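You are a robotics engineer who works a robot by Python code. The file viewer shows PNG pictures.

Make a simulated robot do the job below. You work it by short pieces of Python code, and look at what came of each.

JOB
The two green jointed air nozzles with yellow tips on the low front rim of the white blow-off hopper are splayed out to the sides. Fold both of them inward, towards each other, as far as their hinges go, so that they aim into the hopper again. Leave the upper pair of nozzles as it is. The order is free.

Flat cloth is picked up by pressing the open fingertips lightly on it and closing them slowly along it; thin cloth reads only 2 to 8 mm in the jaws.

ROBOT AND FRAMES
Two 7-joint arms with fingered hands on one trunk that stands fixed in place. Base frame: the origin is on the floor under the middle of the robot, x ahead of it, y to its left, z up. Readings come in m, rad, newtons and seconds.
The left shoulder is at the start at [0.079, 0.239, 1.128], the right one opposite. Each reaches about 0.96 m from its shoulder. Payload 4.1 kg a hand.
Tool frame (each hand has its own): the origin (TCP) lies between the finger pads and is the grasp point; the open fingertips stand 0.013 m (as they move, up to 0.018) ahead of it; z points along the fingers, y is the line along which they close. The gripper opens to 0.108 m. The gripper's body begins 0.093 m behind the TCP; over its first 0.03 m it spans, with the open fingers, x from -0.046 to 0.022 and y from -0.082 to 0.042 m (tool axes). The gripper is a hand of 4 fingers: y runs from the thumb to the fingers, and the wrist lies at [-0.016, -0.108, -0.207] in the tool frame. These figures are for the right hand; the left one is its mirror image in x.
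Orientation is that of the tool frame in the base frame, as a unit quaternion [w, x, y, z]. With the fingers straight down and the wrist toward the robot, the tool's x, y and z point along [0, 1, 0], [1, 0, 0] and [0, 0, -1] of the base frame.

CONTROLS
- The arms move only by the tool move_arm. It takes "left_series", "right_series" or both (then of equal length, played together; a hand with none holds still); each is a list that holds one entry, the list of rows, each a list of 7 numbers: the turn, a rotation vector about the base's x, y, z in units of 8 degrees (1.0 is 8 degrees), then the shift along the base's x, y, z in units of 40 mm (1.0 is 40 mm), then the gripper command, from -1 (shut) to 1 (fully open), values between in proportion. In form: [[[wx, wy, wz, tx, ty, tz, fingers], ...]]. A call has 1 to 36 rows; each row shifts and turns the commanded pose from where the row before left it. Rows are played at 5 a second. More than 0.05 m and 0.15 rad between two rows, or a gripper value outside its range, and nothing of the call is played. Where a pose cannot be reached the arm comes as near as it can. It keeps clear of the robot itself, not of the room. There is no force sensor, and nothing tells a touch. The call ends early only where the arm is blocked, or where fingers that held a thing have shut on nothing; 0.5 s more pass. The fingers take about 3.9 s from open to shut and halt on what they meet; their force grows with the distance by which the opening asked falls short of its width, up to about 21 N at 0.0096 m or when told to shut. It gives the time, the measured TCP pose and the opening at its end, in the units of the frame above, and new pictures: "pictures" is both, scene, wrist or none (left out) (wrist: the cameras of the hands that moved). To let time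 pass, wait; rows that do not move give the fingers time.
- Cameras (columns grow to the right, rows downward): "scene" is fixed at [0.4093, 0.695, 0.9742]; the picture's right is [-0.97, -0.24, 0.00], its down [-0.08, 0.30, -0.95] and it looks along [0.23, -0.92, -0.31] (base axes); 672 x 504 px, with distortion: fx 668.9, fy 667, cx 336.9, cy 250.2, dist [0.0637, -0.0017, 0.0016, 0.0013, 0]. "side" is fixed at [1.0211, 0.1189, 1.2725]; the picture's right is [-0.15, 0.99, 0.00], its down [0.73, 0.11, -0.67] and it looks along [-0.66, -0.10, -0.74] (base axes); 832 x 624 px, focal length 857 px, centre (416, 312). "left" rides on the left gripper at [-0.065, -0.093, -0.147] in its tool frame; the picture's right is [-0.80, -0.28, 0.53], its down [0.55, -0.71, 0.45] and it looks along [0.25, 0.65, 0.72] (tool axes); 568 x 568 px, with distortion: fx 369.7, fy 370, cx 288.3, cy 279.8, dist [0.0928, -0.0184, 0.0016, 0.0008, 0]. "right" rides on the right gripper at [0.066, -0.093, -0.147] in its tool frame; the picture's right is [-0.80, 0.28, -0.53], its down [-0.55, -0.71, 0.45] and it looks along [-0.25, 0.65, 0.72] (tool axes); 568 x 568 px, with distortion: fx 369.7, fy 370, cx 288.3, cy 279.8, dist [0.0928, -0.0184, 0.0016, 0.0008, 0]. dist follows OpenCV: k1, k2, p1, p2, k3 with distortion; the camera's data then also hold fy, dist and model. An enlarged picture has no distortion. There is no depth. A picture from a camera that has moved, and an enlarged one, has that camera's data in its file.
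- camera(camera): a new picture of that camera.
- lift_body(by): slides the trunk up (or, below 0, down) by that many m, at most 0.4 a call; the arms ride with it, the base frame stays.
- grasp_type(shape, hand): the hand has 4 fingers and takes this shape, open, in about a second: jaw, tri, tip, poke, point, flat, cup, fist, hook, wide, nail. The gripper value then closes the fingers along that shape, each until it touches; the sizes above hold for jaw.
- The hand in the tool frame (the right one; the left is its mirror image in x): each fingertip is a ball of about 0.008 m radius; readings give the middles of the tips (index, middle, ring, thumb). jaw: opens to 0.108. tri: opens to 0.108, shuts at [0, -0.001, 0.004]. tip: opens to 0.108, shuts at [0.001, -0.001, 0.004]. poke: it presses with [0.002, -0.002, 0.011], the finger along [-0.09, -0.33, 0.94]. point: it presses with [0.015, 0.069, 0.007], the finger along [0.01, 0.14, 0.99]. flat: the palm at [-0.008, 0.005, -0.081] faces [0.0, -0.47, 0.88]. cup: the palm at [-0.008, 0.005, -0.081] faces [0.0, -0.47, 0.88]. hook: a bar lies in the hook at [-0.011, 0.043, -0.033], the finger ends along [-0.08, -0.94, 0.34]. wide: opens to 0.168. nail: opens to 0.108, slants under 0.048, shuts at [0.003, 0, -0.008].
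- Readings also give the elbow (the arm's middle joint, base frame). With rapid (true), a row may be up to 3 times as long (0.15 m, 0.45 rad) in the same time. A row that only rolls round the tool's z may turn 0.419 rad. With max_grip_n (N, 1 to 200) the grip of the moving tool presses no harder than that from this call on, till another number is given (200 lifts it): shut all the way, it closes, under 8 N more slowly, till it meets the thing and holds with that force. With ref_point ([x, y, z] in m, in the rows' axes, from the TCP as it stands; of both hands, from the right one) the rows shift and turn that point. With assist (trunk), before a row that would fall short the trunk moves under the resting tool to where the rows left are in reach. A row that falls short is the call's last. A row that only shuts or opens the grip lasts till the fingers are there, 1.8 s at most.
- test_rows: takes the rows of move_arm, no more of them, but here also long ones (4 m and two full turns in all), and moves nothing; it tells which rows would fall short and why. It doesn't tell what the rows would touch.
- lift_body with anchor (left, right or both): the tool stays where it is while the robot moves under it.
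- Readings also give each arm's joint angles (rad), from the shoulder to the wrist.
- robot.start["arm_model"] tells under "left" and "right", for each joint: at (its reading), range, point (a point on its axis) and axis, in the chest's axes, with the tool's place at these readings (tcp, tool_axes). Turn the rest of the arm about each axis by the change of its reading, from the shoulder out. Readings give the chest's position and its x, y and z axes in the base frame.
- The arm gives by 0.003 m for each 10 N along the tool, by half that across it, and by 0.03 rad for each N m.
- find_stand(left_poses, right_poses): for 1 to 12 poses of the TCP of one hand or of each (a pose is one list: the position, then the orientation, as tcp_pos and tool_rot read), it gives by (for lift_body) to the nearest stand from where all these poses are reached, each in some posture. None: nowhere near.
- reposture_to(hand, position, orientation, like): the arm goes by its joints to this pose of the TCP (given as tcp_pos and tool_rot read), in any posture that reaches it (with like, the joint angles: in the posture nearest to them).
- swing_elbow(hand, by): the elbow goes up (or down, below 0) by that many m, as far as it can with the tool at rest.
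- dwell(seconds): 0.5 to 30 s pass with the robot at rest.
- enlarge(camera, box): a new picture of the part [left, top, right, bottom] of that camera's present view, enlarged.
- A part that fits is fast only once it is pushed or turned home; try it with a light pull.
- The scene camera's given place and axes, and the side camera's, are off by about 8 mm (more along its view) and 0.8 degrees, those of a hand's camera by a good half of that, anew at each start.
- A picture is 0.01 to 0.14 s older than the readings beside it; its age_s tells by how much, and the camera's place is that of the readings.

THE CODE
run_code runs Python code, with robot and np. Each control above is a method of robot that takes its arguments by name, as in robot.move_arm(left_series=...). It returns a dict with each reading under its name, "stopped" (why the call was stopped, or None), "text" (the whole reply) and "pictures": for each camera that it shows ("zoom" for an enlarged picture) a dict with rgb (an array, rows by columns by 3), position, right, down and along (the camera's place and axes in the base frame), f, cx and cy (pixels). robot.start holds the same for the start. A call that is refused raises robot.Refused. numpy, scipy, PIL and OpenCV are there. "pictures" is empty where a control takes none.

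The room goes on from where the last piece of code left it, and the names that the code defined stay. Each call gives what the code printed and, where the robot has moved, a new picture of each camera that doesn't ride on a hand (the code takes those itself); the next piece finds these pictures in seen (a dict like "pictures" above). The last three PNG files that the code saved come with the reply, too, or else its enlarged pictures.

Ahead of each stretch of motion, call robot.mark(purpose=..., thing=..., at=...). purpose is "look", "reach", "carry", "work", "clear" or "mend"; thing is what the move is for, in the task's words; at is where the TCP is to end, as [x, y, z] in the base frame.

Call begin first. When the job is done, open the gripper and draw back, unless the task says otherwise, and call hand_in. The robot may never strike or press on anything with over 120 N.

Request:
begin()

```text
The code runs in /workdir/runs/start0.
time_s: 0.0
left_tcp_pos: [0.5737, 0.2563, 0.8641]
left_tool_rot: [0.0, 0.707, 0.707, -0.001]
left_gripper_width: 0.1073
left_shape: jaw
left_fingertips: [[-0.0089, 0.0615, 0.0045], [0.0103, 0.0618, 0.0039], [0.0286, 0.0621, 0.001], [0.0078, -0.0618, 0.0021]]
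left_joint angles: [0.426, 0.276, -0.131, 2.238, 0.197, -1.962, 0.384]
left_elbow: [0.2664, 0.3252, 0.8033]
right_tcp_pos: [0.5229, -0.1686, 0.8491]
right_tool_rot: [0.0, 0.707, 0.707, 0.0]
right_gripper_width: 0.1078
right_shape: jaw
right_fingertips: [[0.0091, 0.0615, 0.0042], [-0.0098, 0.0616, 0.0035], [-0.0283, 0.0617, 0.0001], [-0.0069, -0.0607, 0.0025]]
right_joint angles: [0.351, -0.093, -0.232, 2.293, -0.225, -2.011, 0.192]
right_elbow: [0.223, -0.1856, 0.7758]
trunk travel left (down, up): [-0.632, 0.308]
chest position: [0.004, -0.0001, 1.1249]
chest axes: [[1.0, 0.0, -0.0033], [0.0, 1.0, -0.0006], [0.0033, 0.0006, 1.0]]
at 0 s; pictures: scene, side
```

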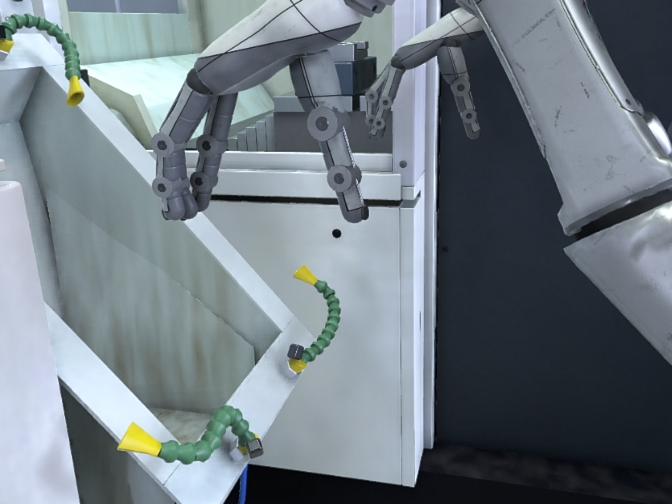

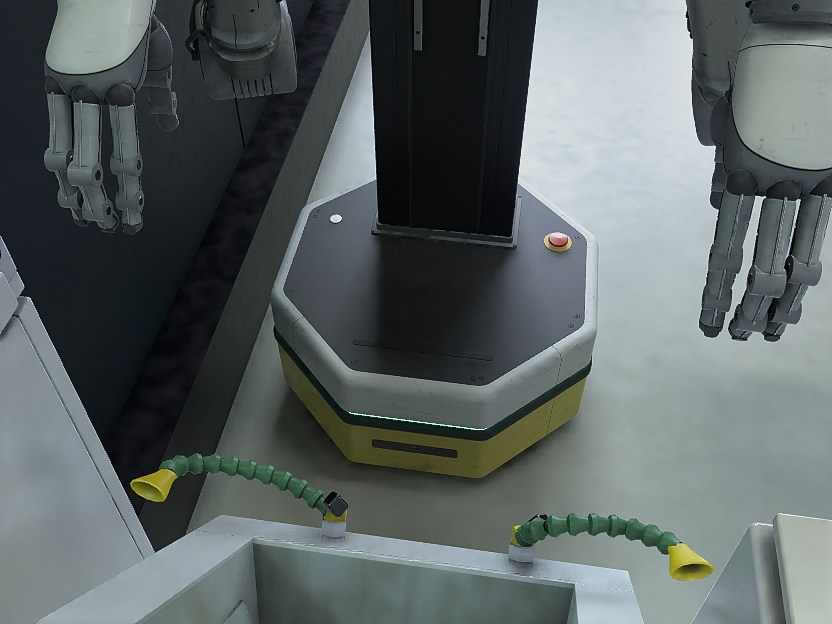

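```python
from PIL import Image
print(robot.start.keys())
P0 = robot.start['pictures']
for k,v in P0.items():
    print(k,{a:b for a,b in v.items() if a!='rgb'})
L=robot.camera(camera='left'); R=robot.camera(camera='right')
for r in (L,R):
    for k,v in r['pictures'].items():
        print(k,{a:b for a,b in v.items() if a!='rgb'})
        Image.fromarray(v['rgb']).save(k+'0.png')
print(robot.start['arm_model'])
```

```text
dict_keys(['stopped', 'text', 'time_s', 'left_tcp_pos', 'left_tool_rot', 'left_gripper_width', 'left_shape', 'left_fingertips', 'left_joint angles', 'left_elbow', 'right_tcp_pos', 'right_tool_rot', 'right_gripper_width', 'right_shape', 'right_fingertips', 'right_joint angles', 'right_elbow', 'trunk travel left (down, up)', 'chest position', 'chest axes', 'pictures', 'arm_model'])
scene {'position': array([0.4093, 0.695 , 0.9742]), 'right': array([-0.97  , -0.2431,  0.    ]), 'down': array([-0.0758,  0.3024, -0.9502]), 'along': array([ 0.231 , -0.9217, -0.3117]), 'f': 668.9, 'cx': 336.9, 'cy': 250.2, 'fy': 667.0, 'dist': array([ 0.0637, -0.0017,  0.0016,  0.0013,  0.    ]), 'model': 'radial', 'age_s': 0.1}
right {'position': array([ 0.4319, -0.1014,  0.9964]), 'right': array([ 0.2847, -0.7966,  0.5332]), 'down': array([-0.7061, -0.5505, -0.4455]), 'along': array([ 0.6484, -0.2497, -0.7191]), 'f': 369.7, 'cx': 288.3, 'cy': 279.8, 'fy': 370.0, 'dist': array([ 0.0928, -0.0184,  0.0016,  0.0008,  0.    ]), 'model': 'radial', 'age_s': 0.029}
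left {'position': array([0.4815, 0.1923, 1.0131]), 'right': array([-0.2843, -0.7983, -0.531 ]), 'down': array([-0.7064,  0.5489, -0.447 ]), 'along': array([ 0.6482,  0.248 , -0.7199]), 'f': 369.7, 'cx': 288.3, 'cy': 279.8, 'fy': 370.0, 'dist': array([ 0.0928, -0.0184,  0.0016,  0.0008,  0.    ]), 'model': 'radial', 'age_s': 0.051}
side {'position': array([1.0211, 0.1189, 1.2725]), 'right': array([-0.1506,  0.9886,  0.    ]), 'down': array([ 0.7347,  0.112 , -0.6691]), 'along': array([-0.6614, -0.1008, -0.7432]), 'f': 857.2, 'cx': 416.0, 'cy': 312.0, 'age_s': 0.081}
left {'position': array([0.4815, 0.1923, 1.0131]), 'right': array([-0.2843, -0.7983, -0.531 ]), 'down': array([-0.7064,  0.5489, -0.447 ]), 'along': array([ 0.6482,  0.248 , -0.7199]), 'f': 369.7, 'cx': 288.3, 'cy': 279.8, 'fy': 370.0, 'dist': array([ 0.0928, -0.0184,  0.0016,  0.0008,  0.    ]), 'model': 'radial', 'age_s': 0.051}
right {'position': array([ 0.4319, -0.1014,  0.9964]), 'right': array([ 0.2847, -0.7966,  0.5332]), 'down': array([-0.7061, -0.5505, -0.4455]), 'along': array([ 0.6484, -0.2497, -0.7191]), 'f': 369.7, 'cx': 288.3, 'cy': 279.8, 'fy': 370.0, 'dist': array([ 0.0928, -0.0184,  0.0016,  0.0008,  0.    ]), 'model': 'radial', 'age_s': 0.029}
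{'left': {'at': [0.42569, 0.27629, -0.13177, 2.23734, 0.19635, -1.96175, 0.3845], 'range': [[-1.15192, 2.96706], [-0.40143, 2.56563], [-2.56563, 2.56563], [0.03491, 2.51327], [-2.86234, 2.86234], [-2.00713, 2.00713], [-3.00197, 3.00197]], 'point': [[0.0663, 0.165, 0.0006], [0.0753, 0.238, 0.0025], [0.123, 0.2664, -0.098], [0.2629, 0.3248, -0.3213], [0.3383, 0.2894, -0.2491], [0.4589, 0.2719, -0.0497], [0.4923, 0.2719, -0.0934]], 'axis': [[0.001, -0.9552, -0.2961], [0.9094, -0.1223, 0.3975], [-0.4158, -0.2469, 0.8753], [-0.1282, -0.9369, -0.3252], [-0.4506, 0.3472, -0.8225], [-0.2982, -0.9269, -0.2279], [-0.6063, -0.0005, 0.7953]], 'slides': [False, False, False, False, False, False, False], 'tcp': [0.5683, 0.2558, -0.256], 'tool_axes': [[-0.0001, 1.0, 0.0005], [1.0, 0.0001, 0.0056], [0.0056, 0.0005, -1.0]]}, 'right': {'at': [0.35133, -0.09233, -0.23143, 2.29406, -0.22462, -2.01027, 0.19146], 'range': [[-1.15192, 2.96706], [-0.40143, 2.56563], [-2.56563, 2.56563], [0.03491, 2.51327], [-2.86234, 2.86234], [-2.00713, 2.00713], [-3.00197, 3.00197]], 'point': [[0.0663, -0.1663, 0.0004], [0.0738, -0.2395, 0.0017], [0.1107, -0.2269, -0.1064], [0.2246, -0.1873, -0.3478], [0.298, -0.1598, -0.2703], [0.4087, -0.1853, -0.066], [0.442, -0.1852, -0.1097]], 'axis': [[-0.001, -0.9555, 0.295], [-0.9378, -0.1015, -0.332], [0.3211, 0.1095, -0.9407], [0.3435, -0.9391, 0.008], [0.449, 0.1717, 0.8769], [0.1511, -0.9818, 0.1149], [0.606, 0.0002, -0.7955]], 'slides': [False, False, False, False, False, False, False], 'tcp': [0.518, -0.169, -0.2724], 'tool_axes': [[0.0003, 1.0, 0.0005], [1.0, -0.0003, 0.0052], [0.0052, 0.0005, -1.0]]}}
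at 0 s; pictures: left0.png, right0.png
```

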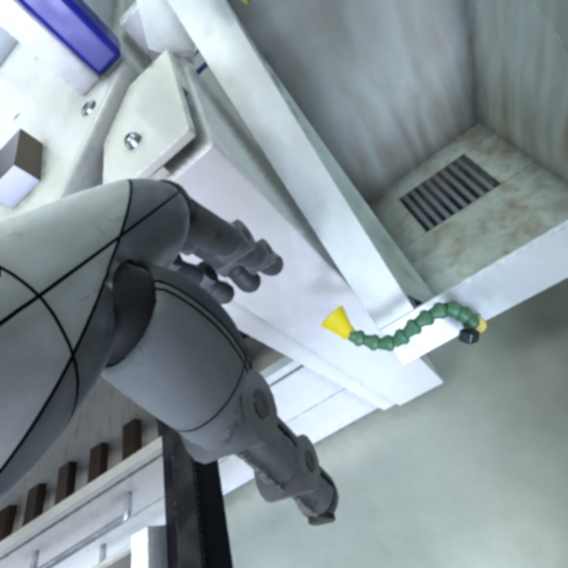

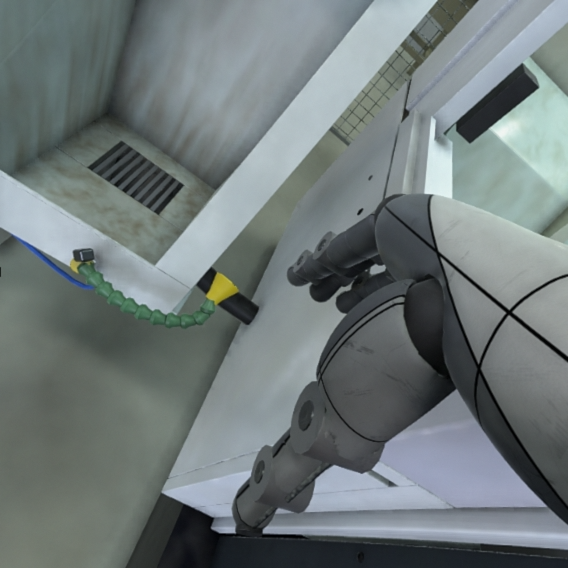

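```python
Z={}
def zoom(name,cam,box):
    r=robot.enlarge(camera=cam,box=box)
    v=r['pictures']['zoom']; Z[name]=v
    Image.fromarray(v['rgb']).save(name+'.png')
    print(name,v['rgb'].shape,{a:b for a,b in v.items() if a!='rgb'})
zoom('sideR','side',[110,400,390,610])
zoom('sideL','side',[470,440,730,624])
zoom('sceneLR','scene',[100,240,400,500])
```

```text
sideR (624, 832, 3) {'position': array([1.0211, 0.1189, 1.2725]), 'right': array([-0.1506,  0.9886,  0.    ]), 'down': array([ 0.7347,  0.112 , -0.6691]), 'along': array([-0.6614, -0.1008, -0.7432]), 'f': 2547.1, 'cx': 909.3, 'cy': -261.5, 'age_s': 0.081}
sideL (624, 832, 3) {'position': array([1.0211, 0.1189, 1.2725]), 'right': array([-0.1506,  0.9886,  0.    ]), 'down': array([ 0.7347,  0.112 , -0.6691]), 'along': array([-0.6614, -0.1008, -0.7432]), 'f': 2743.1, 'cx': -172.8, 'cy': -374.4, 'age_s': 0.081}
sceneLR (506, 672, 3) {'position': array([0.4093, 0.695 , 0.9742]), 'right': array([-0.97  , -0.2431,  0.    ]), 'down': array([-0.0758,  0.3024, -0.9502]), 'along': array([ 0.231 , -0.9217, -0.3117]), 'f': 1310.8, 'cx': 504.8, 'cy': 20.0, 'age_s': 0.1}
at 0 s; pictures: sideR.png, sideL.png, sceneLR.png
```

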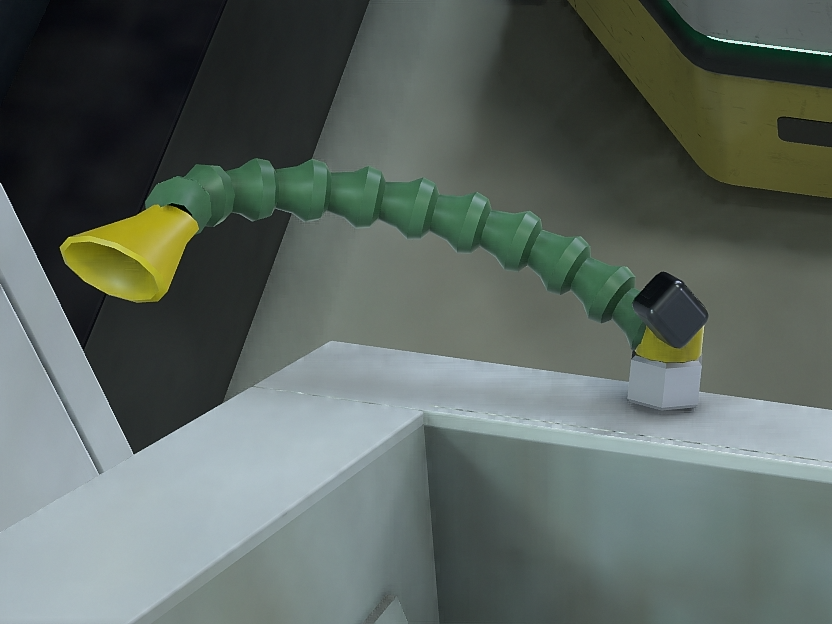

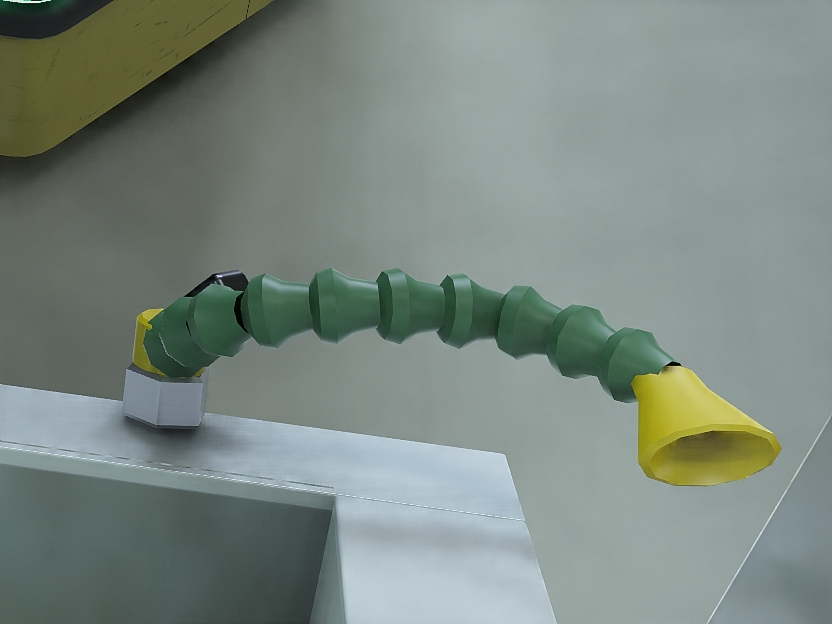

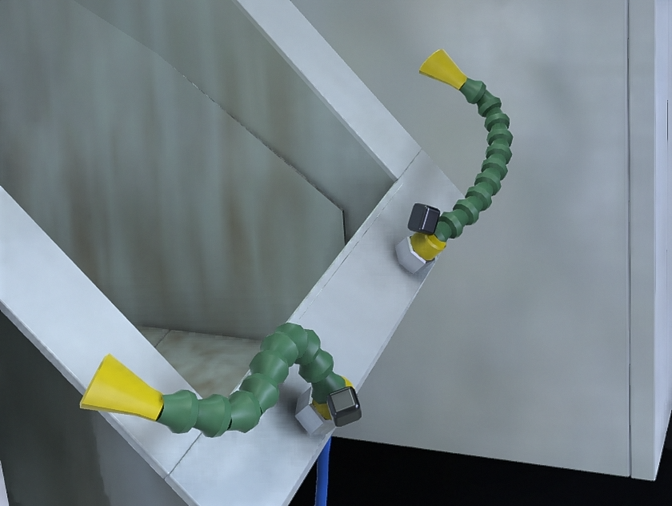

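```python
zoom('leftL','left',[310,235,510,435])
zoom('rightR','right',[55,190,255,390])
zoom('sceneU','scene',[0,0,200,150])
```

```text
leftL (568, 568, 3) {'position': array([0.4815, 0.1923, 1.0131]), 'right': array([-0.2843, -0.7983, -0.531 ]), 'down': array([-0.7064,  0.5489, -0.447 ]), 'along': array([ 0.6482,  0.248 , -0.7199]), 'f': 1065.2, 'cx': -56.4, 'cy': 128.8, 'age_s': 0.051}
rightR (568, 568, 3) {'position': array([ 0.4319, -0.1014,  0.9964]), 'right': array([ 0.2847, -0.7966,  0.5332]), 'down': array([-0.7061, -0.5505, -0.4455]), 'along': array([ 0.6484, -0.2497, -0.7191]), 'f': 1058.6, 'cx': 655.2, 'cy': 255.7, 'age_s': 0.029}
sceneU (506, 672, 3) {'position': array([0.4093, 0.695 , 0.9742]), 'right': array([-0.97  , -0.2431,  0.    ]), 'down': array([-0.0758,  0.3024, -0.9502]), 'along': array([ 0.231 , -0.9217, -0.3117]), 'f': 2263.2, 'cx': 1127.3, 'cy': 841.4, 'age_s': 0.1}
at 0 s; pictures: leftL.png, rightR.png, sceneU.png
```

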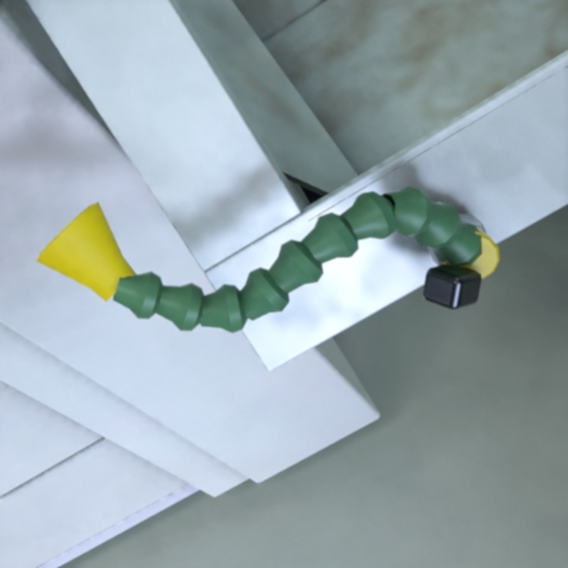

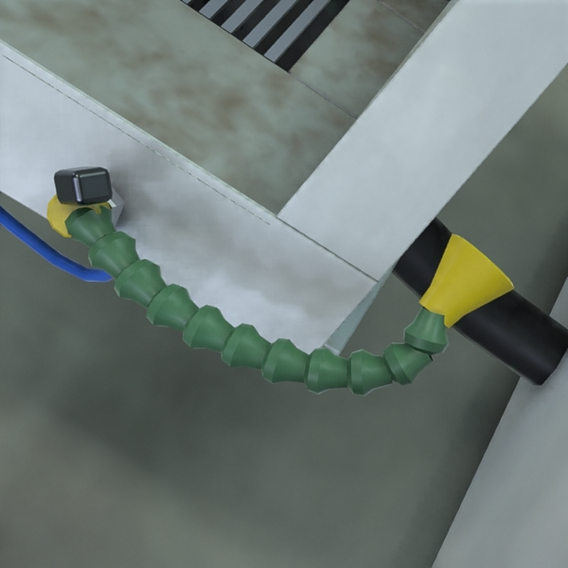

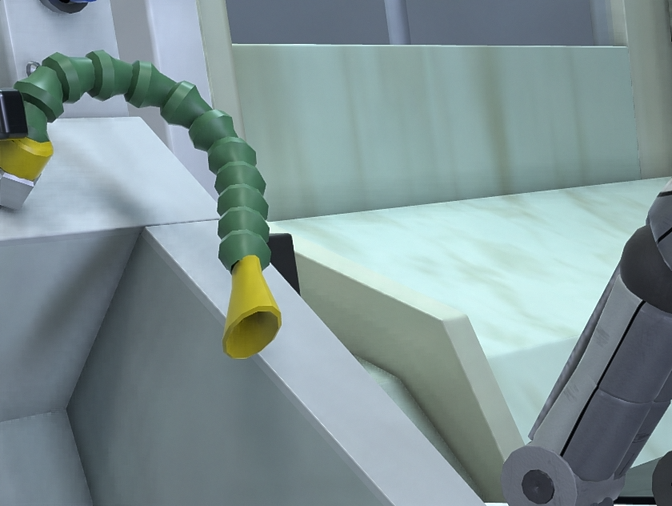

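```python
zoom('sceneR','scene',[230,255,400,383])
zoom('sceneL','scene',[110,365,290,500])
```

```text
sceneR (506, 672, 3) {'position': array([0.4093, 0.695 , 0.9742]), 'right': array([-0.97  , -0.2431,  0.    ]), 'down': array([-0.0758,  0.3024, -0.9502]), 'along': array([ 0.231 , -0.9217, -0.3117]), 'f': 2644.6, 'cx': 422.4, 'cy': -19.1, 'age_s': 0.1}
sceneL (506, 672, 3) {'position': array([0.4093, 0.695 , 0.9742]), 'right': array([-0.97  , -0.2431,  0.    ]), 'down': array([-0.0758,  0.3024, -0.9502]), 'along': array([ 0.231 , -0.9217, -0.3117]), 'f': 2517.9, 'cx': 847.1, 'cy': -428.5, 'age_s': 0.1}
at 0 s; pictures: sceneR.png, sceneL.png
```

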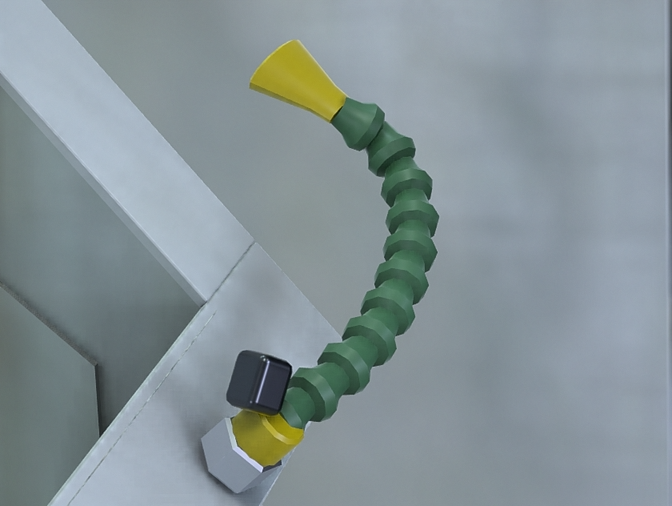

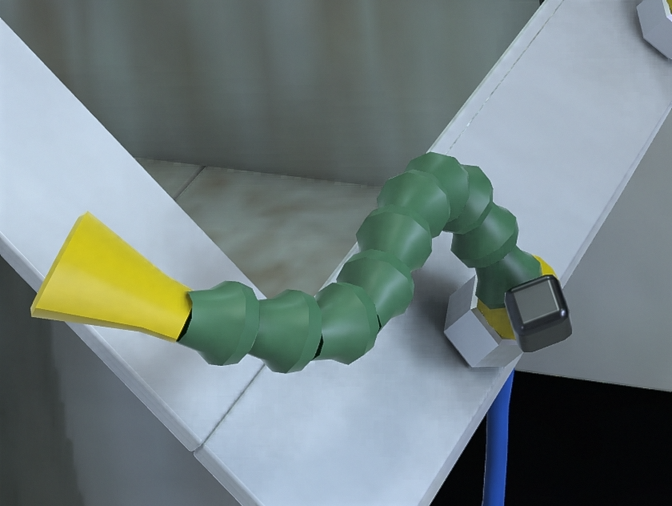

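```python
from scipy.spatial.transform import Rotation as Rot
from scipy.optimize import least_squares
import cv2
np.set_printoptions(precision=4,suppress=True,linewidth=160)
def ray(v,px):
    x=(px[0]-v['cx'])/v['f']; y=(px[1]-v['cy'])/v.get('fy',v['f'])
    if 'dist' in v:
        K=np.array([[v['f'],0,v['cx']],[0,v['fy'],v['cy']],[0,0,1]])
        x,y=cv2.undistortPoints(np.array([[px]],float),K,v['dist'])[0,0]
    d=v['right']*x+v['down']*y+v['along']
    return v['position'],d/np.linalg.norm(d)
def proj(v,p):
    q=np.asarray(p)-v['position']
    c=np.array([q@v['right'],q@v['down'],q@v['along']])
    if 'dist' in v:
        K=np.array([[v['f'],0,v['cx']],[0,v['fy'],v['cy']],[0,0,1]])
        return cv2.projectPoints(c[None],np.zeros(3),np.zeros(3),K,v['dist'])[0][0,0]
    return np.array([v['cx']+v['f']*c[0]/c[2],v['cy']+v['f']*c[1]/c[2]])
def tri(obs,ZZ=None):
    ZZ=ZZ or Z
    A=np.zeros((3,3));b=np.zeros(3);rs=[]
    for k,px in obs.items():
        o,d=ray(ZZ[k],px);M=np.eye(3)-np.outer(d,d);A+=M;b+=M@o;rs.append((o,M))
    p=np.linalg.solve(A,b)
    return p,np.array([np.linalg.norm(M@(p-o)) for o,M in rs])
OB={
'Rmouth':dict(sideR=(110,270),sceneR=(273,63),rightR=(484,261)),
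'Rneck':dict(sceneR=(338,108),rightR=(433,314)),
'Rcube':dict(sideR=(670,309),sceneR=(260,382),rightR=(83,186)),
'Rinner':dict(sideR=(423,412),sceneR=(205,303),rightR=(277,214)),
'Rseam':dict(sideR=(254,386),sceneR=(254,241),rightR=(379,281)),
'Router':dict(sideR=(331,341),rightR=(324,346)),
'Lmouth':dict(sideL=(712,455),sceneL=(58,264),leftL=(68,231)),
'Lneck':dict(sceneL=(186,316),leftL=(120,288)),
'Lcube':dict(sceneL=(538,313),leftL=(452,286)),
'Lseam':dict(sideL=(525,521),sceneL=(197,451),leftL=(205,271)),
'Linner':dict(sideL=(336,494),leftL=(302,212)),
'Louter':dict(sideL=(505,454),leftL=(271,370)),
}
for k,o in OB.items(): print(k,*tri(o))
zoom('sideRb','side',[300,480,380,545])
zoom('sideLb','side',[490,505,570,570])
zoom('sceneLb','scene',[215,415,285,470])
```

```text
Rmouth [ 0.6874 -0.1575  0.6474] [0.0066 0.009  0.0039]
Rneck [ 0.655  -0.148   0.6414] [0.0042 0.0042]
Rcube [ 0.6486 -0.013   0.5961] [0.007  0.0095 0.0041]
Rinner [ 0.6888 -0.0771  0.5899] [0.0068 0.0098 0.0044]
Rseam [ 0.6878 -0.1286  0.5902] [0.0072 0.0101 0.0042]
Router [ 0.6648 -0.1201  0.5629] [0.0037 0.0037]
Lmouth [0.7031 0.2785 0.6627] [0.0043 0.0119 0.009 ]
Lneck [0.6742 0.2715 0.652 ] [0.0104 0.0104]
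Lcube [0.635  0.17   0.5906] [0.0117 0.0117]
Lseam [0.6931 0.2485 0.5936] [0.0041 0.0131 0.0103]
Linner [0.7005 0.2019 0.6021] [0.0002 0.0002]
Louter [0.6642 0.2509 0.5648] [0.0008 0.0008]
sideRb (624, 832, 3) {'position': array([1.0211, 0.1189, 1.2725]), 'right': array([-0.1506,  0.9886,  0.    ]), 'down': array([ 0.7347,  0.112 , -0.6691]), 'along': array([-0.6614, -0.1008, -0.7432]), 'f': 8229.2, 'cx': 1145.6, 'cy': -1612.8, 'age_s': 0.081}
sideLb (624, 832, 3) {'position': array([1.0211, 0.1189, 1.2725]), 'right': array([-0.1506,  0.9886,  0.    ]), 'down': array([ 0.7347,  0.112 , -0.6691]), 'along': array([-0.6614, -0.1008, -0.7432]), 'f': 8229.2, 'cx': -678.4, 'cy': -1852.8, 'age_s': 0.081}
sceneLb (506, 672, 3) {'position': array([0.4093, 0.695 , 0.9742]), 'right': array([-0.97  , -0.2431,  0.    ]), 'down': array([-0.0758,  0.3024, -0.9502]), 'along': array([ 0.231 , -0.9217, -0.3117]), 'f': 6216.2, 'cx': 1138.9, 'cy': -1525.9, 'age_s': 0.1}
at 0 s; pictures: sideRb.png, sideLb.png, sceneLb.png
```

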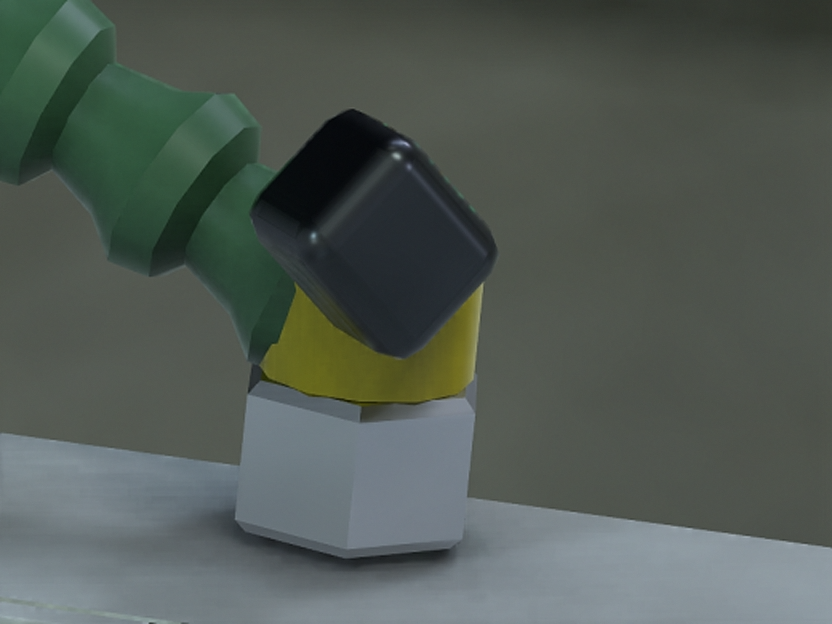

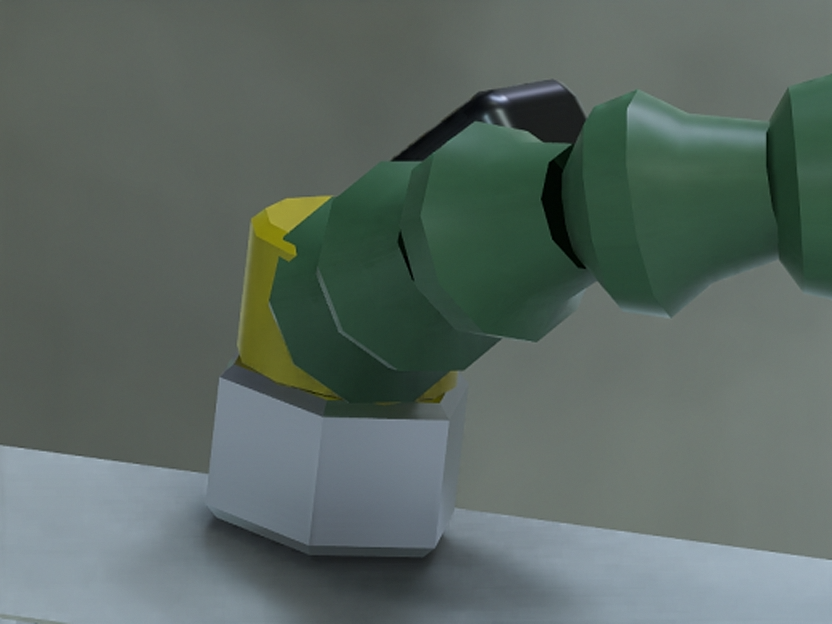

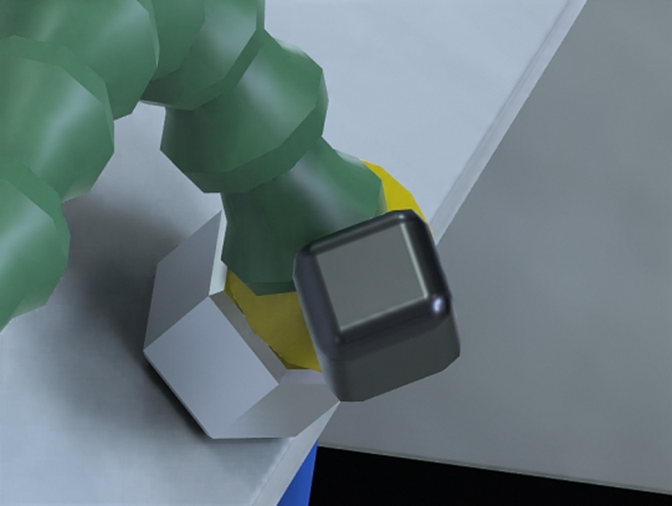

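```python
zoom('sceneRb','scene',[262,330,332,383])
zoom('leftLb','left',[435,290,505,360])
zoom('rightRb','right',[55,230,125,300])
```

```text
sceneRb (506, 672, 3) {'position': array([0.4093, 0.695 , 0.9742]), 'right': array([-0.97  , -0.2431,  0.    ]), 'down': array([-0.0758,  0.3024, -0.9502]), 'along': array([ 0.231 , -0.9217, -0.3117]), 'f': 6404.9, 'cx': 717.2, 'cy': -765.1, 'age_s': 0.1}
leftLb (568, 568, 3) {'position': array([0.4815, 0.1923, 1.0131]), 'right': array([-0.2843, -0.7983, -0.531 ]), 'down': array([-0.7064,  0.5489, -0.447 ]), 'along': array([ 0.6482,  0.248 , -0.7199]), 'f': 3049.4, 'cx': -1177.7, 'cy': -80.0, 'age_s': 0.051}
rightRb (568, 568, 3) {'position': array([ 0.4319, -0.1014,  0.9964]), 'right': array([ 0.2847, -0.7966,  0.5332]), 'down': array([-0.7061, -0.5505, -0.4455]), 'along': array([ 0.6484, -0.2497, -0.7191]), 'f': 3052.8, 'cx': 1881.6, 'cy': 404.6, 'age_s': 0.029}
at 0 s; pictures: sceneRb.png, leftLb.png, rightRb.png
```

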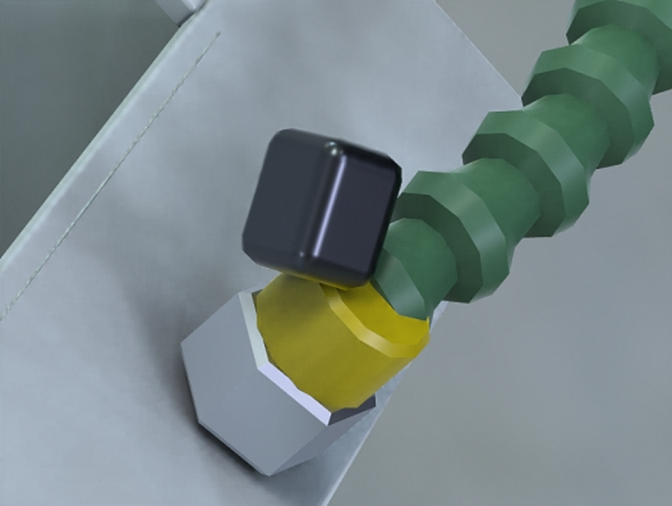

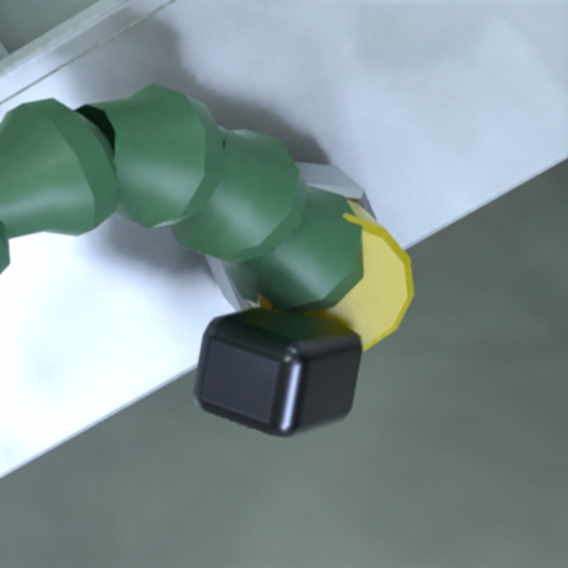

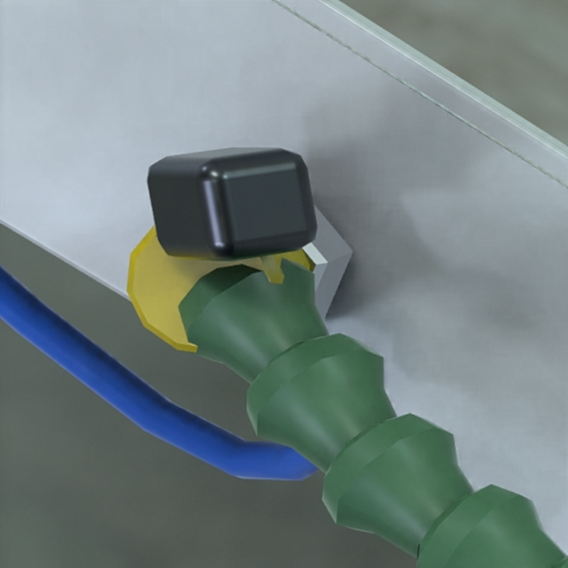

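```python
from PIL import ImageDraw
S=robot.start
def pose(r,h):
    q=r[h+'_tool_rot']; return np.array(r[h+'_tcp_pos']),Rot.from_quat([q[1],q[2],q[3],q[0]])
def tips(r,h):
    p,Rr=pose(r,h); return p+Rr.apply(np.array(r[h+'_fingertips']))
def overlay(name,pts,out=None,rad=0.008,v=None):
    v=v or Z[name]; im=Image.fromarray(v['rgb']).copy(); d=ImageDraw.Draw(im)
    for p in pts:
        u=proj(v,p); r=rad*v['f']/((p-v['position'])@v['along'])
        if r>0: d.ellipse([u[0]-r,u[1]-r,u[0]+r,u[1]+r],outline=(255,0,0))
    im.save((out or name)+'.png')
zoom('sideFL','side',[680,250,830,362]); overlay('sideFL',tips(S,'left'))
zoom('sideFR','side',[30,90,230,240]); overlay('sideFR',tips(S,'right'))
zoom('sceneF','scene',[140,40,500,260]); overlay('sceneF',list(tips(S,'left'))+list(tips(S,'right')))
```

```text
sideFL (624, 832, 3) {'position': array([1.0211, 0.1189, 1.2725]), 'right': array([-0.1506,  0.9886,  0.    ]), 'down': array([ 0.7347,  0.112 , -0.6691]), 'along': array([-0.6614, -0.1008, -0.7432]), 'f': 4754.7, 'cx': -1464.3, 'cy': 345.3, 'age_s': 0.081}
sideFR (624, 832, 3) {'position': array([1.0211, 0.1189, 1.2725]), 'right': array([-0.1506,  0.9886,  0.    ]), 'down': array([ 0.7347,  0.112 , -0.6691]), 'along': array([-0.6614, -0.1008, -0.7432]), 'f': 3566.0, 'cx': 1605.8, 'cy': 923.5, 'age_s': 0.081}
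sceneF (506, 672, 3) {'position': array([0.4093, 0.695 , 0.9742]), 'right': array([-0.97  , -0.2431,  0.    ]), 'down': array([-0.0758,  0.3024, -0.9502]), 'along': array([ 0.231 , -0.9217, -0.3117]), 'f': 1254.2, 'cx': 367.5, 'cy': 440.1, 'age_s': 0.1}
at 0 s; pictures: sideFL.png, sideFR.png, sceneF.png
```

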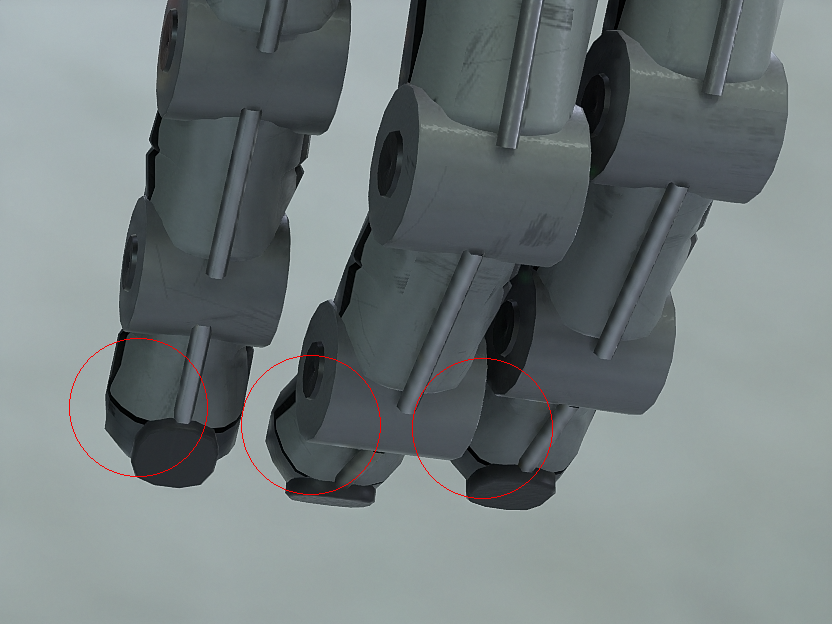

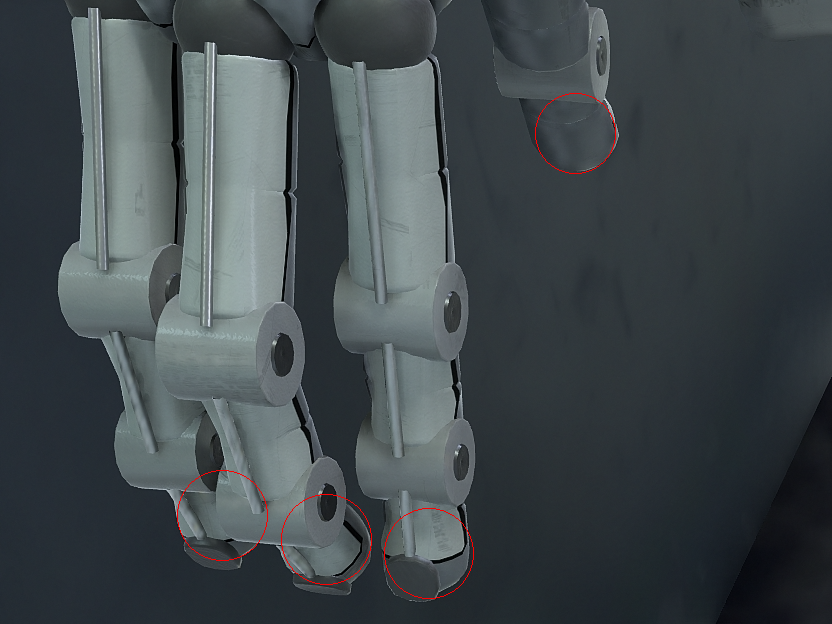

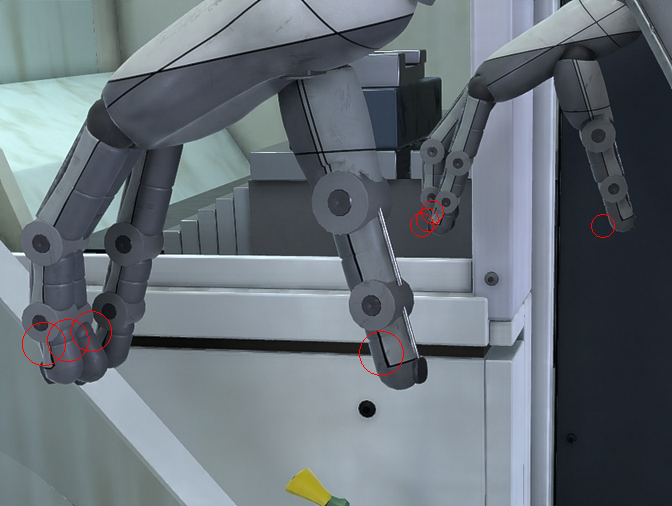

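```python
zoom('sceneFR','scene',[355,75,495,180]); overlay('sceneFR',tips(S,'right'))
zoom('leftF','left',[170,220,310,360]); overlay('leftF',tips(S,'left'))
zoom('rightF','right',[260,215,400,355]); overlay('rightF',tips(S,'right'))
for n,h in (('sideFL','left'),('sideFR','right'),('sceneF','left'),('sceneFR','right'),('leftF','left'),('rightF','right')):
    print(n,[proj(Z[n],p).round() for p in tips(S,h)])
```

```text
sceneFR (506, 672, 3) {'position': array([0.4093, 0.695 , 0.9742]), 'right': array([-0.97  , -0.2431,  0.    ]), 'down': array([-0.0758,  0.3024, -0.9502]), 'along': array([ 0.231 , -0.9217, -0.3117]), 'f': 3222.0, 'cx': -86.3, 'cy': 843.6, 'age_s': 0.1}
leftF (568, 568, 3) {'position': array([0.4815, 0.1923, 1.0131]), 'right': array([-0.2843, -0.7983, -0.531 ]), 'down': array([-0.7064,  0.5489, -0.447 ]), 'along': array([ 0.6482,  0.248 , -0.7199]), 'f': 1507.8, 'cx': 478.7, 'cy': 243.1, 'age_s': 0.051}
rightF (568, 568, 3) {'position': array([ 0.4319, -0.1014,  0.9964]), 'right': array([ 0.2847, -0.7966,  0.5332]), 'down': array([-0.7061, -0.5505, -0.4455]), 'along': array([ 0.6484, -0.2497, -0.7191]), 'f': 1506.9, 'cx': 115.9, 'cy': 263.2, 'age_s': 0.029}
sideFL [array([139., 408.]), array([311., 425.]), array([483., 429.]), array([ 205., -286.])]
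sideFR [array([429., 553.]), array([327., 540.]), array([222., 515.]), array([575., 133.])]
sceneF [array([ 91., 331.]), array([ 68., 341.]), array([ 44., 344.]), array([382., 353.])]
sceneFR [array([ 54., 291.]), array([ 68., 279.]), array([ 81., 257.]), array([518., 293.])]
leftF [array([437., 178.]), array([334., 246.]), array([230., 301.]), array([ 625., 1124.])]
rightF [array([176., 208.]), array([278., 275.]), array([386., 332.]), array([ -10., 1153.])]
at 0 s; pictures: sceneFR.png, leftF.png, rightF.png
```

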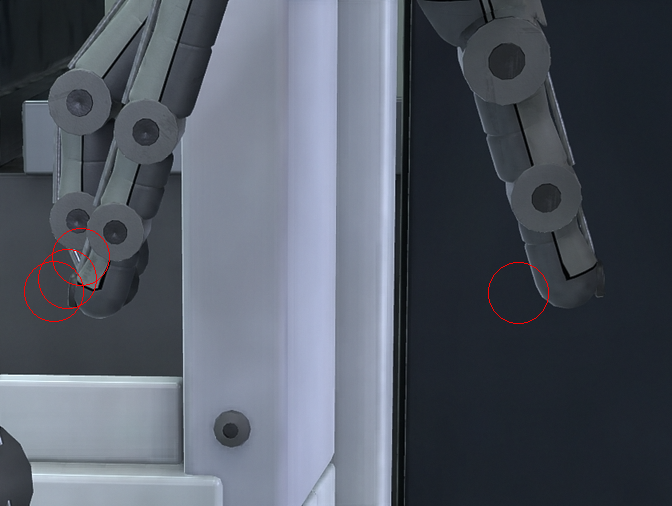

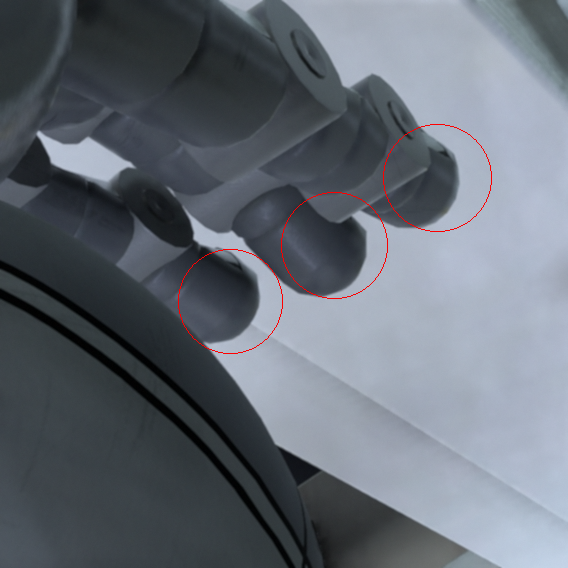

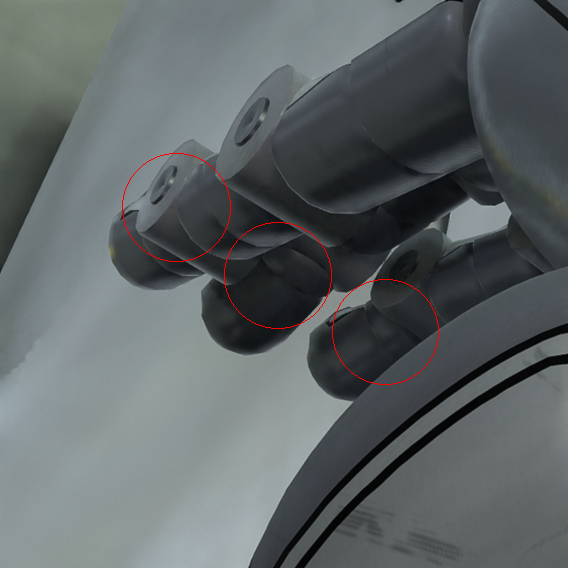

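```python
OB.update({
'Rh1':dict(sideRb=(475,414),sceneRb=(258,370)),
'Rh2':dict(sideRb=(360,421),sceneRb=(240,293)),
'Rh3':dict(sideRb=(463,540),sceneRb=(197,421)),
'Rh4':dict(sideRb=(349,549),sceneRb=(181,343)),
'Lh1':dict(sideLb=(448,419),sceneLb=(209,294)),
'Lh2':dict(sideLb=(323,417),sceneLb=(221,212)),
'Lh3':dict(sideLb=(436,548),sceneLb=(144,349)),
'Lh4':dict(sideLb=(310,546),sceneLb=(157,263)),
'Rcube':dict(sideRb=(374,233),sceneRb=(322,208),rightRb=(232,204)),
'Lcube':dict(sceneLb=(377,306),leftLb=(279,372)),
})
tl,tr=tips(S,'left'),tips(S,'right')
KN=[('sideFL',tl[0],(172,415)),('sideFL',tl[1],(335,425)),('sideFL',tl[2],(517,425)),
('sideFR',tr[0],(425,553)),('sideFR',tr[1],(326,540)),('sideFR',tr[3],(574,131)),
('sceneF',tl[3],(398,368)),('sceneF',tl[2],(66,363)),('sceneF',tl[1],(89,360)),('sceneF',tl[0],(111,349)),
('sceneFR',tr[3],(567,277)),('sceneFR',tr[0],(103,287)),
('leftF',tl[0],(408,177)),('leftF',tl[1],(316,245)),('leftF',tl[2],(208,292)),
('rightF',tr[0],(158,240)),('rightF',tr[1],(252,304)),('rightF',tr[2],(358,350))]
cams=['side','scene','left','right']
def camof(n): return [c for c in cams if n.startswith(c)][0]
def corr(v,c):
    # c: 6-vector in camera axes
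    B=np.stack([v['right'],v['down'],v['along']],1)
    U,_,Vt=np.linalg.svd(B);B=U@Vt
    B2=B@Rot.from_rotvec(c[3:]).as_matrix()
    w=dict(v); w['position']=v['position']+B@c[:3]; w['right'],w['down'],w['along']=B2.T
    return w
names=list(OB)
def res(x):
    C={c:x[6*i:6*i+6] for i,c in enumerate(cams)}
    ZZ={n:corr(v,C[camof(n)]) for n,v in Z.items()}
    r=[]
    for c in cams:
        s=1 if c in('side','scene') else .6
        r+=list(C[c][:3]/(np.array([.006,.006,.01])*s))+list(C[c][3:]/(0.01*s))
    for j,k in enumerate(names):
        p=x[24+3*j:27+3*j]
        for n,px in OB[k].items():
            v=ZZ[n]; z=(p-v['position'])@v['along']
            sg=0.0004 if 'h' ==k[1] else 0.001
            r+=list((proj(v,p)-px)*z/v['f']/sg)
    for n,p,px in KN:
        v=ZZ[n]; z=(p-v['position'])@v['along']; r+=list((proj(v,p)-px)*z/v['f']/0.0015)
    return np.array(r)
x0=np.concatenate([np.zeros(24)]+[tri(OB[k])[0] for k in names])
sol=least_squares(res,x0,loss='soft_l1',x_scale=0.01)
C={c:sol.x[6*i:6*i+6] for i,c in enumerate(cams)}
print(sol.cost,C)
ZC={n:corr(v,C[camof(n)]) for n,v in Z.items()}
PT={}
for k,o in OB.items():
    PT[k],e=tri(o,ZC); print(k,PT[k],e)
print(res(sol.x)[-36:].reshape(-1,2)*1.5)
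```

```text
17.107934326270687 {'side': array([ 0.0021,  0.0005,  0.0061,  0.0013, -0.0056,  0.0019]), 'scene': array([-0.0008, -0.0089,  0.0023, -0.0092, -0.0168,  0.025 ]), 'left': array([ 0.0034,  0.0001, -0.0041, -0.0039,  0.0018,  0.0029]), 'right': array([ 0.003 , -0.0032, -0.0049,  0.0052,  0.    ,  0.0029])}
Rmouth [ 0.6952 -0.1541  0.6519] [0.0007 0.0002 0.0008]
Rneck [ 0.6692 -0.1476  0.6386] [0.0007 0.0007]
Rcube [ 0.6567 -0.0099  0.6014] [0.0001 0.0001 0.0001]
Rinner [ 0.6968 -0.0737  0.5955] [0.0006 0.0005 0.0004]
Rseam [ 0.696  -0.1251  0.5953] [0.0002 0.0002 0.0001]
Router [ 0.6667 -0.1186  0.5711] [0.003 0.003]
Lmouth [0.7067 0.2765 0.6661] [0.0002 0.0003 0.0001]
Lneck [0.6807 0.2707 0.6525] [0.0001 0.0001]
Lcube [0.6424 0.168  0.5882] [0.0001 0.0001]
Lseam [0.697  0.2468 0.5969] [0.0011 0.001  0.0005]
Linner [0.6968 0.1988 0.5986] [0.0003 0.0003]
Louter [0.6602 0.2479 0.5606] [0.0002 0.0002]
Rh1 [ 0.6633 -0.0005  0.5824] [0. 0.]
Rh2 [ 0.6685 -0.0097  0.5881] [0. 0.]
Rh3 [ 0.6719 -0.0003  0.5743] [0.0001 0.0001]
Rh4 [ 0.677  -0.0094  0.58  ] [0.0001 0.0001]
Lh1 [0.6635 0.164  0.5838] [0. 0.]
Lh2 [0.6664 0.1528 0.5863] [0.0001 0.0001]
Lh3 [0.6718 0.1641 0.5756] [0.0002 0.0002]
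Lh4 [0.6748 0.1528 0.5785] [0.0001 0.0001]
[[-0.4145 -0.9278]
 [ 0.9383 -0.0747]
 [ 0.103   0.3074]
 [ 0.4409  0.2307]
 [-0.2573  0.2067]
 [ 0.5152  0.2203]
 [ 2.0474 -1.0357]
 [-0.4407  0.5502]
 [-0.083  -0.2814]
 [ 0.2001 -0.3   ]
 [-0.0795 -0.0191]
 [-1.125   0.237 ]
 [ 0.7656 -0.6139]
 [-0.5323 -0.7997]
 [ 0.3947  0.4515]
 [-0.4931 -0.3413]
 [ 0.4356 -0.1092]
 [ 0.4033  1.2597]]
at 0 s; pictures: none, as the robot has not moved
```

```python
SIL={'R':dict(sideRb=[(352,109),(338,115),(256,197),(250,213),(256,230),(320,315),(392,356),(405,357),(415,353),(490,275),(497,252),(491,235),(425,152),(370,114)],
sceneRb=[(281,128),(270,137),(242,240),(246,253),(265,268),(335,287),(360,287),(372,278),(402,180),(400,165),(380,150),(300,129)],
rightRb=[(160,156),(148,170),(156,240),(170,254),(220,260),(302,249),(316,236),(308,168),(298,153),(280,148),(225,148)]),
'L':dict(sceneLb=[(305,243),(293,262),(328,385),(340,400),(365,401),(445,372),(461,350),(452,295),(425,220),(410,209),(395,210)],
leftLb=[(215,320),(203,335),(193,395),(203,410),(275,436),(295,434),(340,422),(351,410),(361,345),(355,333),(310,312),(255,308)])}
angs=np.linspace(0,2*np.pi,48,endpoint=False);U2=np.stack([np.cos(angs),np.sin(angs)],1)
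sg=np.array([[a,b,c] for a in(-1,1) for b in(-1,1) for c in(-1,1)])
def projn(v,P):
    q=P-v['position']; z=q@v['along']
    return np.stack([v['cx']+v['f']*(q@v['right'])/z,v['cy']+v['f']*(q@v['down'])/z],1),z
def cres(x,side,fix=None):
    c=x[:3];Rm=Rot.from_rotvec(x[3:6]);h=x[6:9] if fix is None else fix[:3];rr=x[9] if fix is None else fix[3]
    V=c+Rm.apply(sg*h);r=[]
    for n,pts in SIL[side].items():
        v=ZC[n];u,z=projn(v,V);s=v['f']/z.mean()
        r+=list(((u@U2.T).max(0)+rr*s-(np.array(pts)@U2.T).max(0))/s*1000)
    if side=='L':
        v=ZC['sideLb'];u,z=projn(v,V);s=v['f']/z.mean()
        pts=np.array([(392,161),(478,92),(490,88),(555,80),(570,88),(586,120)])
        a=np.radians(np.linspace(-128,-30,14));UU=np.stack([np.cos(a),np.sin(a)],1)
        r+=list(((u@UU.T).max(0)+rr*s-(pts@UU.T).max(0))/s*1000)
    return np.array(r)
rng=np.random.default_rng(0);CB={}
for side in 'RL':
    out=[]
    for t in range(30):
        x0=np.r_[PT[side+'cube'],Rot.random(random_state=t).as_rotvec(),.006,.005,.004,.002]
        s=least_squares(cres,x0,args=(side,),x_scale=[.001]*3+[.1]*3+[.001]*4);out.append((s.cost,s.x))
    out.sort(key=lambda a:a[0])
    for c,x in out[:2]+out[8:9]:
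        print(side,c,x[:3],x[6:]*1000);print(Rot.from_rotvec(x[3:6]).as_matrix().T)
    CB[side]=out[0][1]
Rb=[dict(sideR=a,sceneR=b,rightR=c) for a,b,c in zip(
[(611,293),(566,264),(520,240),(472,222),(421,207),(368,196),(315,189),(260,189),(210,195),(178,205)],
[(315,393),(345,367),(370,340),(388,311),(402,280),(410,249),(413,217),(407,185),(392,153),(363,126)],
[(113,252),(139,281),(172,306),(207,328),(245,347),(285,361),(325,371),(365,372),(403,363),(427,336)])]
BR=[]
for o in Rb:
    p,e=tri(o,ZC);BR.append(p);print(p,e)
Lb=[dict(sideL=a,sceneL=b,leftL=c) for a,b,c in zip(
[(190,333),(215,320),(265,310),(328,304),(392,305),(455,311),(520,322),(578,341),(633,365)],
[(485,237),(462,198),(436,187),(413,202),(394,240),(375,285),(345,322),(293,331),(232,323)],
[(441,224),(412,211),(374,215),(336,236),(300,263),(266,292),(229,308),(187,307),(146,295)])]
BL=[]
for o in Lb:
    p,e=tri(o,ZC);BL.append(p);print(p,e)
BR=np.array(BR);BL=np.array(BL)
print(np.linalg.norm(np.diff(BR,axis=0),axis=1),np.linalg.norm(np.diff(BL,axis=0),axis=1))
```

```text
R 1.880324838858351 [ 0.6568 -0.0099  0.6015] [4.6518 4.0024 6.0085 2.823 ]
[[-0.8098  0.5487  0.2079]
 [ 0.5614  0.6215  0.5465]
 [ 0.1706  0.5592 -0.8113]]
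R 1.8803248388585456 [ 0.6568 -0.0099  0.6015] [4.6518 4.0024 6.0085 2.823 ]
[[ 0.8098 -0.5487 -0.2079]
 [-0.5614 -0.6215 -0.5465]
 [ 0.1706  0.5592 -0.8113]]
R 1.8803248388592482 [ 0.6568 -0.0099  0.6015] [4.6518 6.0085 4.0024 2.823 ]
[[-0.8098  0.5487  0.2079]
 [ 0.1706  0.5592 -0.8113]
 [-0.5614 -0.6215 -0.5465]]
L 4.261145018716385 [0.6426 0.1679 0.5882] [4.1657 5.7993 4.863  2.5486]
[[ 0.5378 -0.657   0.5283]
 [ 0.1717 -0.5281 -0.8316]
 [ 0.8254  0.538  -0.1712]]
L 4.261145018720711 [0.6426 0.1679 0.5882] [ 5.7993 -4.863   4.1657  2.5486]
[[-0.1717  0.5281  0.8316]
 [ 0.8254  0.538  -0.1712]
 [-0.5378  0.657  -0.5283]]
L 4.261145018941355 [0.6426 0.1679 0.5882] [4.1657 4.863  5.7993 2.5486]
[[-0.5378  0.657  -0.5283]
 [-0.8254 -0.538   0.1712]
 [-0.1717  0.5281  0.8316]]
[ 0.6461 -0.0318  0.5876] [0.0004 0.0004 0.0001]
[ 0.64   -0.0468  0.59  ] [0.0001 0.0001 0.0001]
[ 0.636  -0.0622  0.5929] [0.0005 0.0003 0.0006]
[ 0.6339 -0.0777  0.5961] [0.0008 0.0002 0.0009]
[ 0.6333 -0.0936  0.6   ] [0.001  0.0002 0.001 ]
[ 0.6345 -0.1092  0.6044] [0.0011 0.0002 0.0012]
[ 0.6372 -0.1241  0.6095] [0.0013 0.0003 0.0011]
[ 0.6429 -0.1378  0.6153] [0.0008 0.0004 0.0007]
[ 0.6512 -0.1485  0.6226] [0.0006 0.0004 0.0005]
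[ 0.6619 -0.1512  0.6319] [0.0008 0.0006 0.0006]
[0.6599 0.1585 0.6031] [0.0001 0.0001 0.0001]
[0.6631 0.1643 0.6181] [0.0005 0.0003 0.0006]
[0.6643 0.1764 0.6288] [0.0008 0.0002 0.0009]
[0.6629 0.1918 0.6339] [0.0009 0.0003 0.001 ]
[0.6608 0.208  0.6339] [0.001  0.0002 0.0011]
[0.6587 0.2242 0.632 ] [0.0012 0.0004 0.0013]
[0.6598 0.2398 0.6326] [0.0006 0.0005 0.0008]
[0.666  0.2528 0.6384] [0.0005 0.0006 0.0008]
[0.675  0.2637 0.6466] [0.0005 0.0009 0.0005]
[0.0163 0.0162 0.016  0.0164 0.0163 0.016  0.0159 0.0154 0.0145] [0.0164 0.0162 0.0163 0.0163 0.0165 0.0156 0.0156 0.0163]
at 0 s; pictures: none, as the robot has not moved
```

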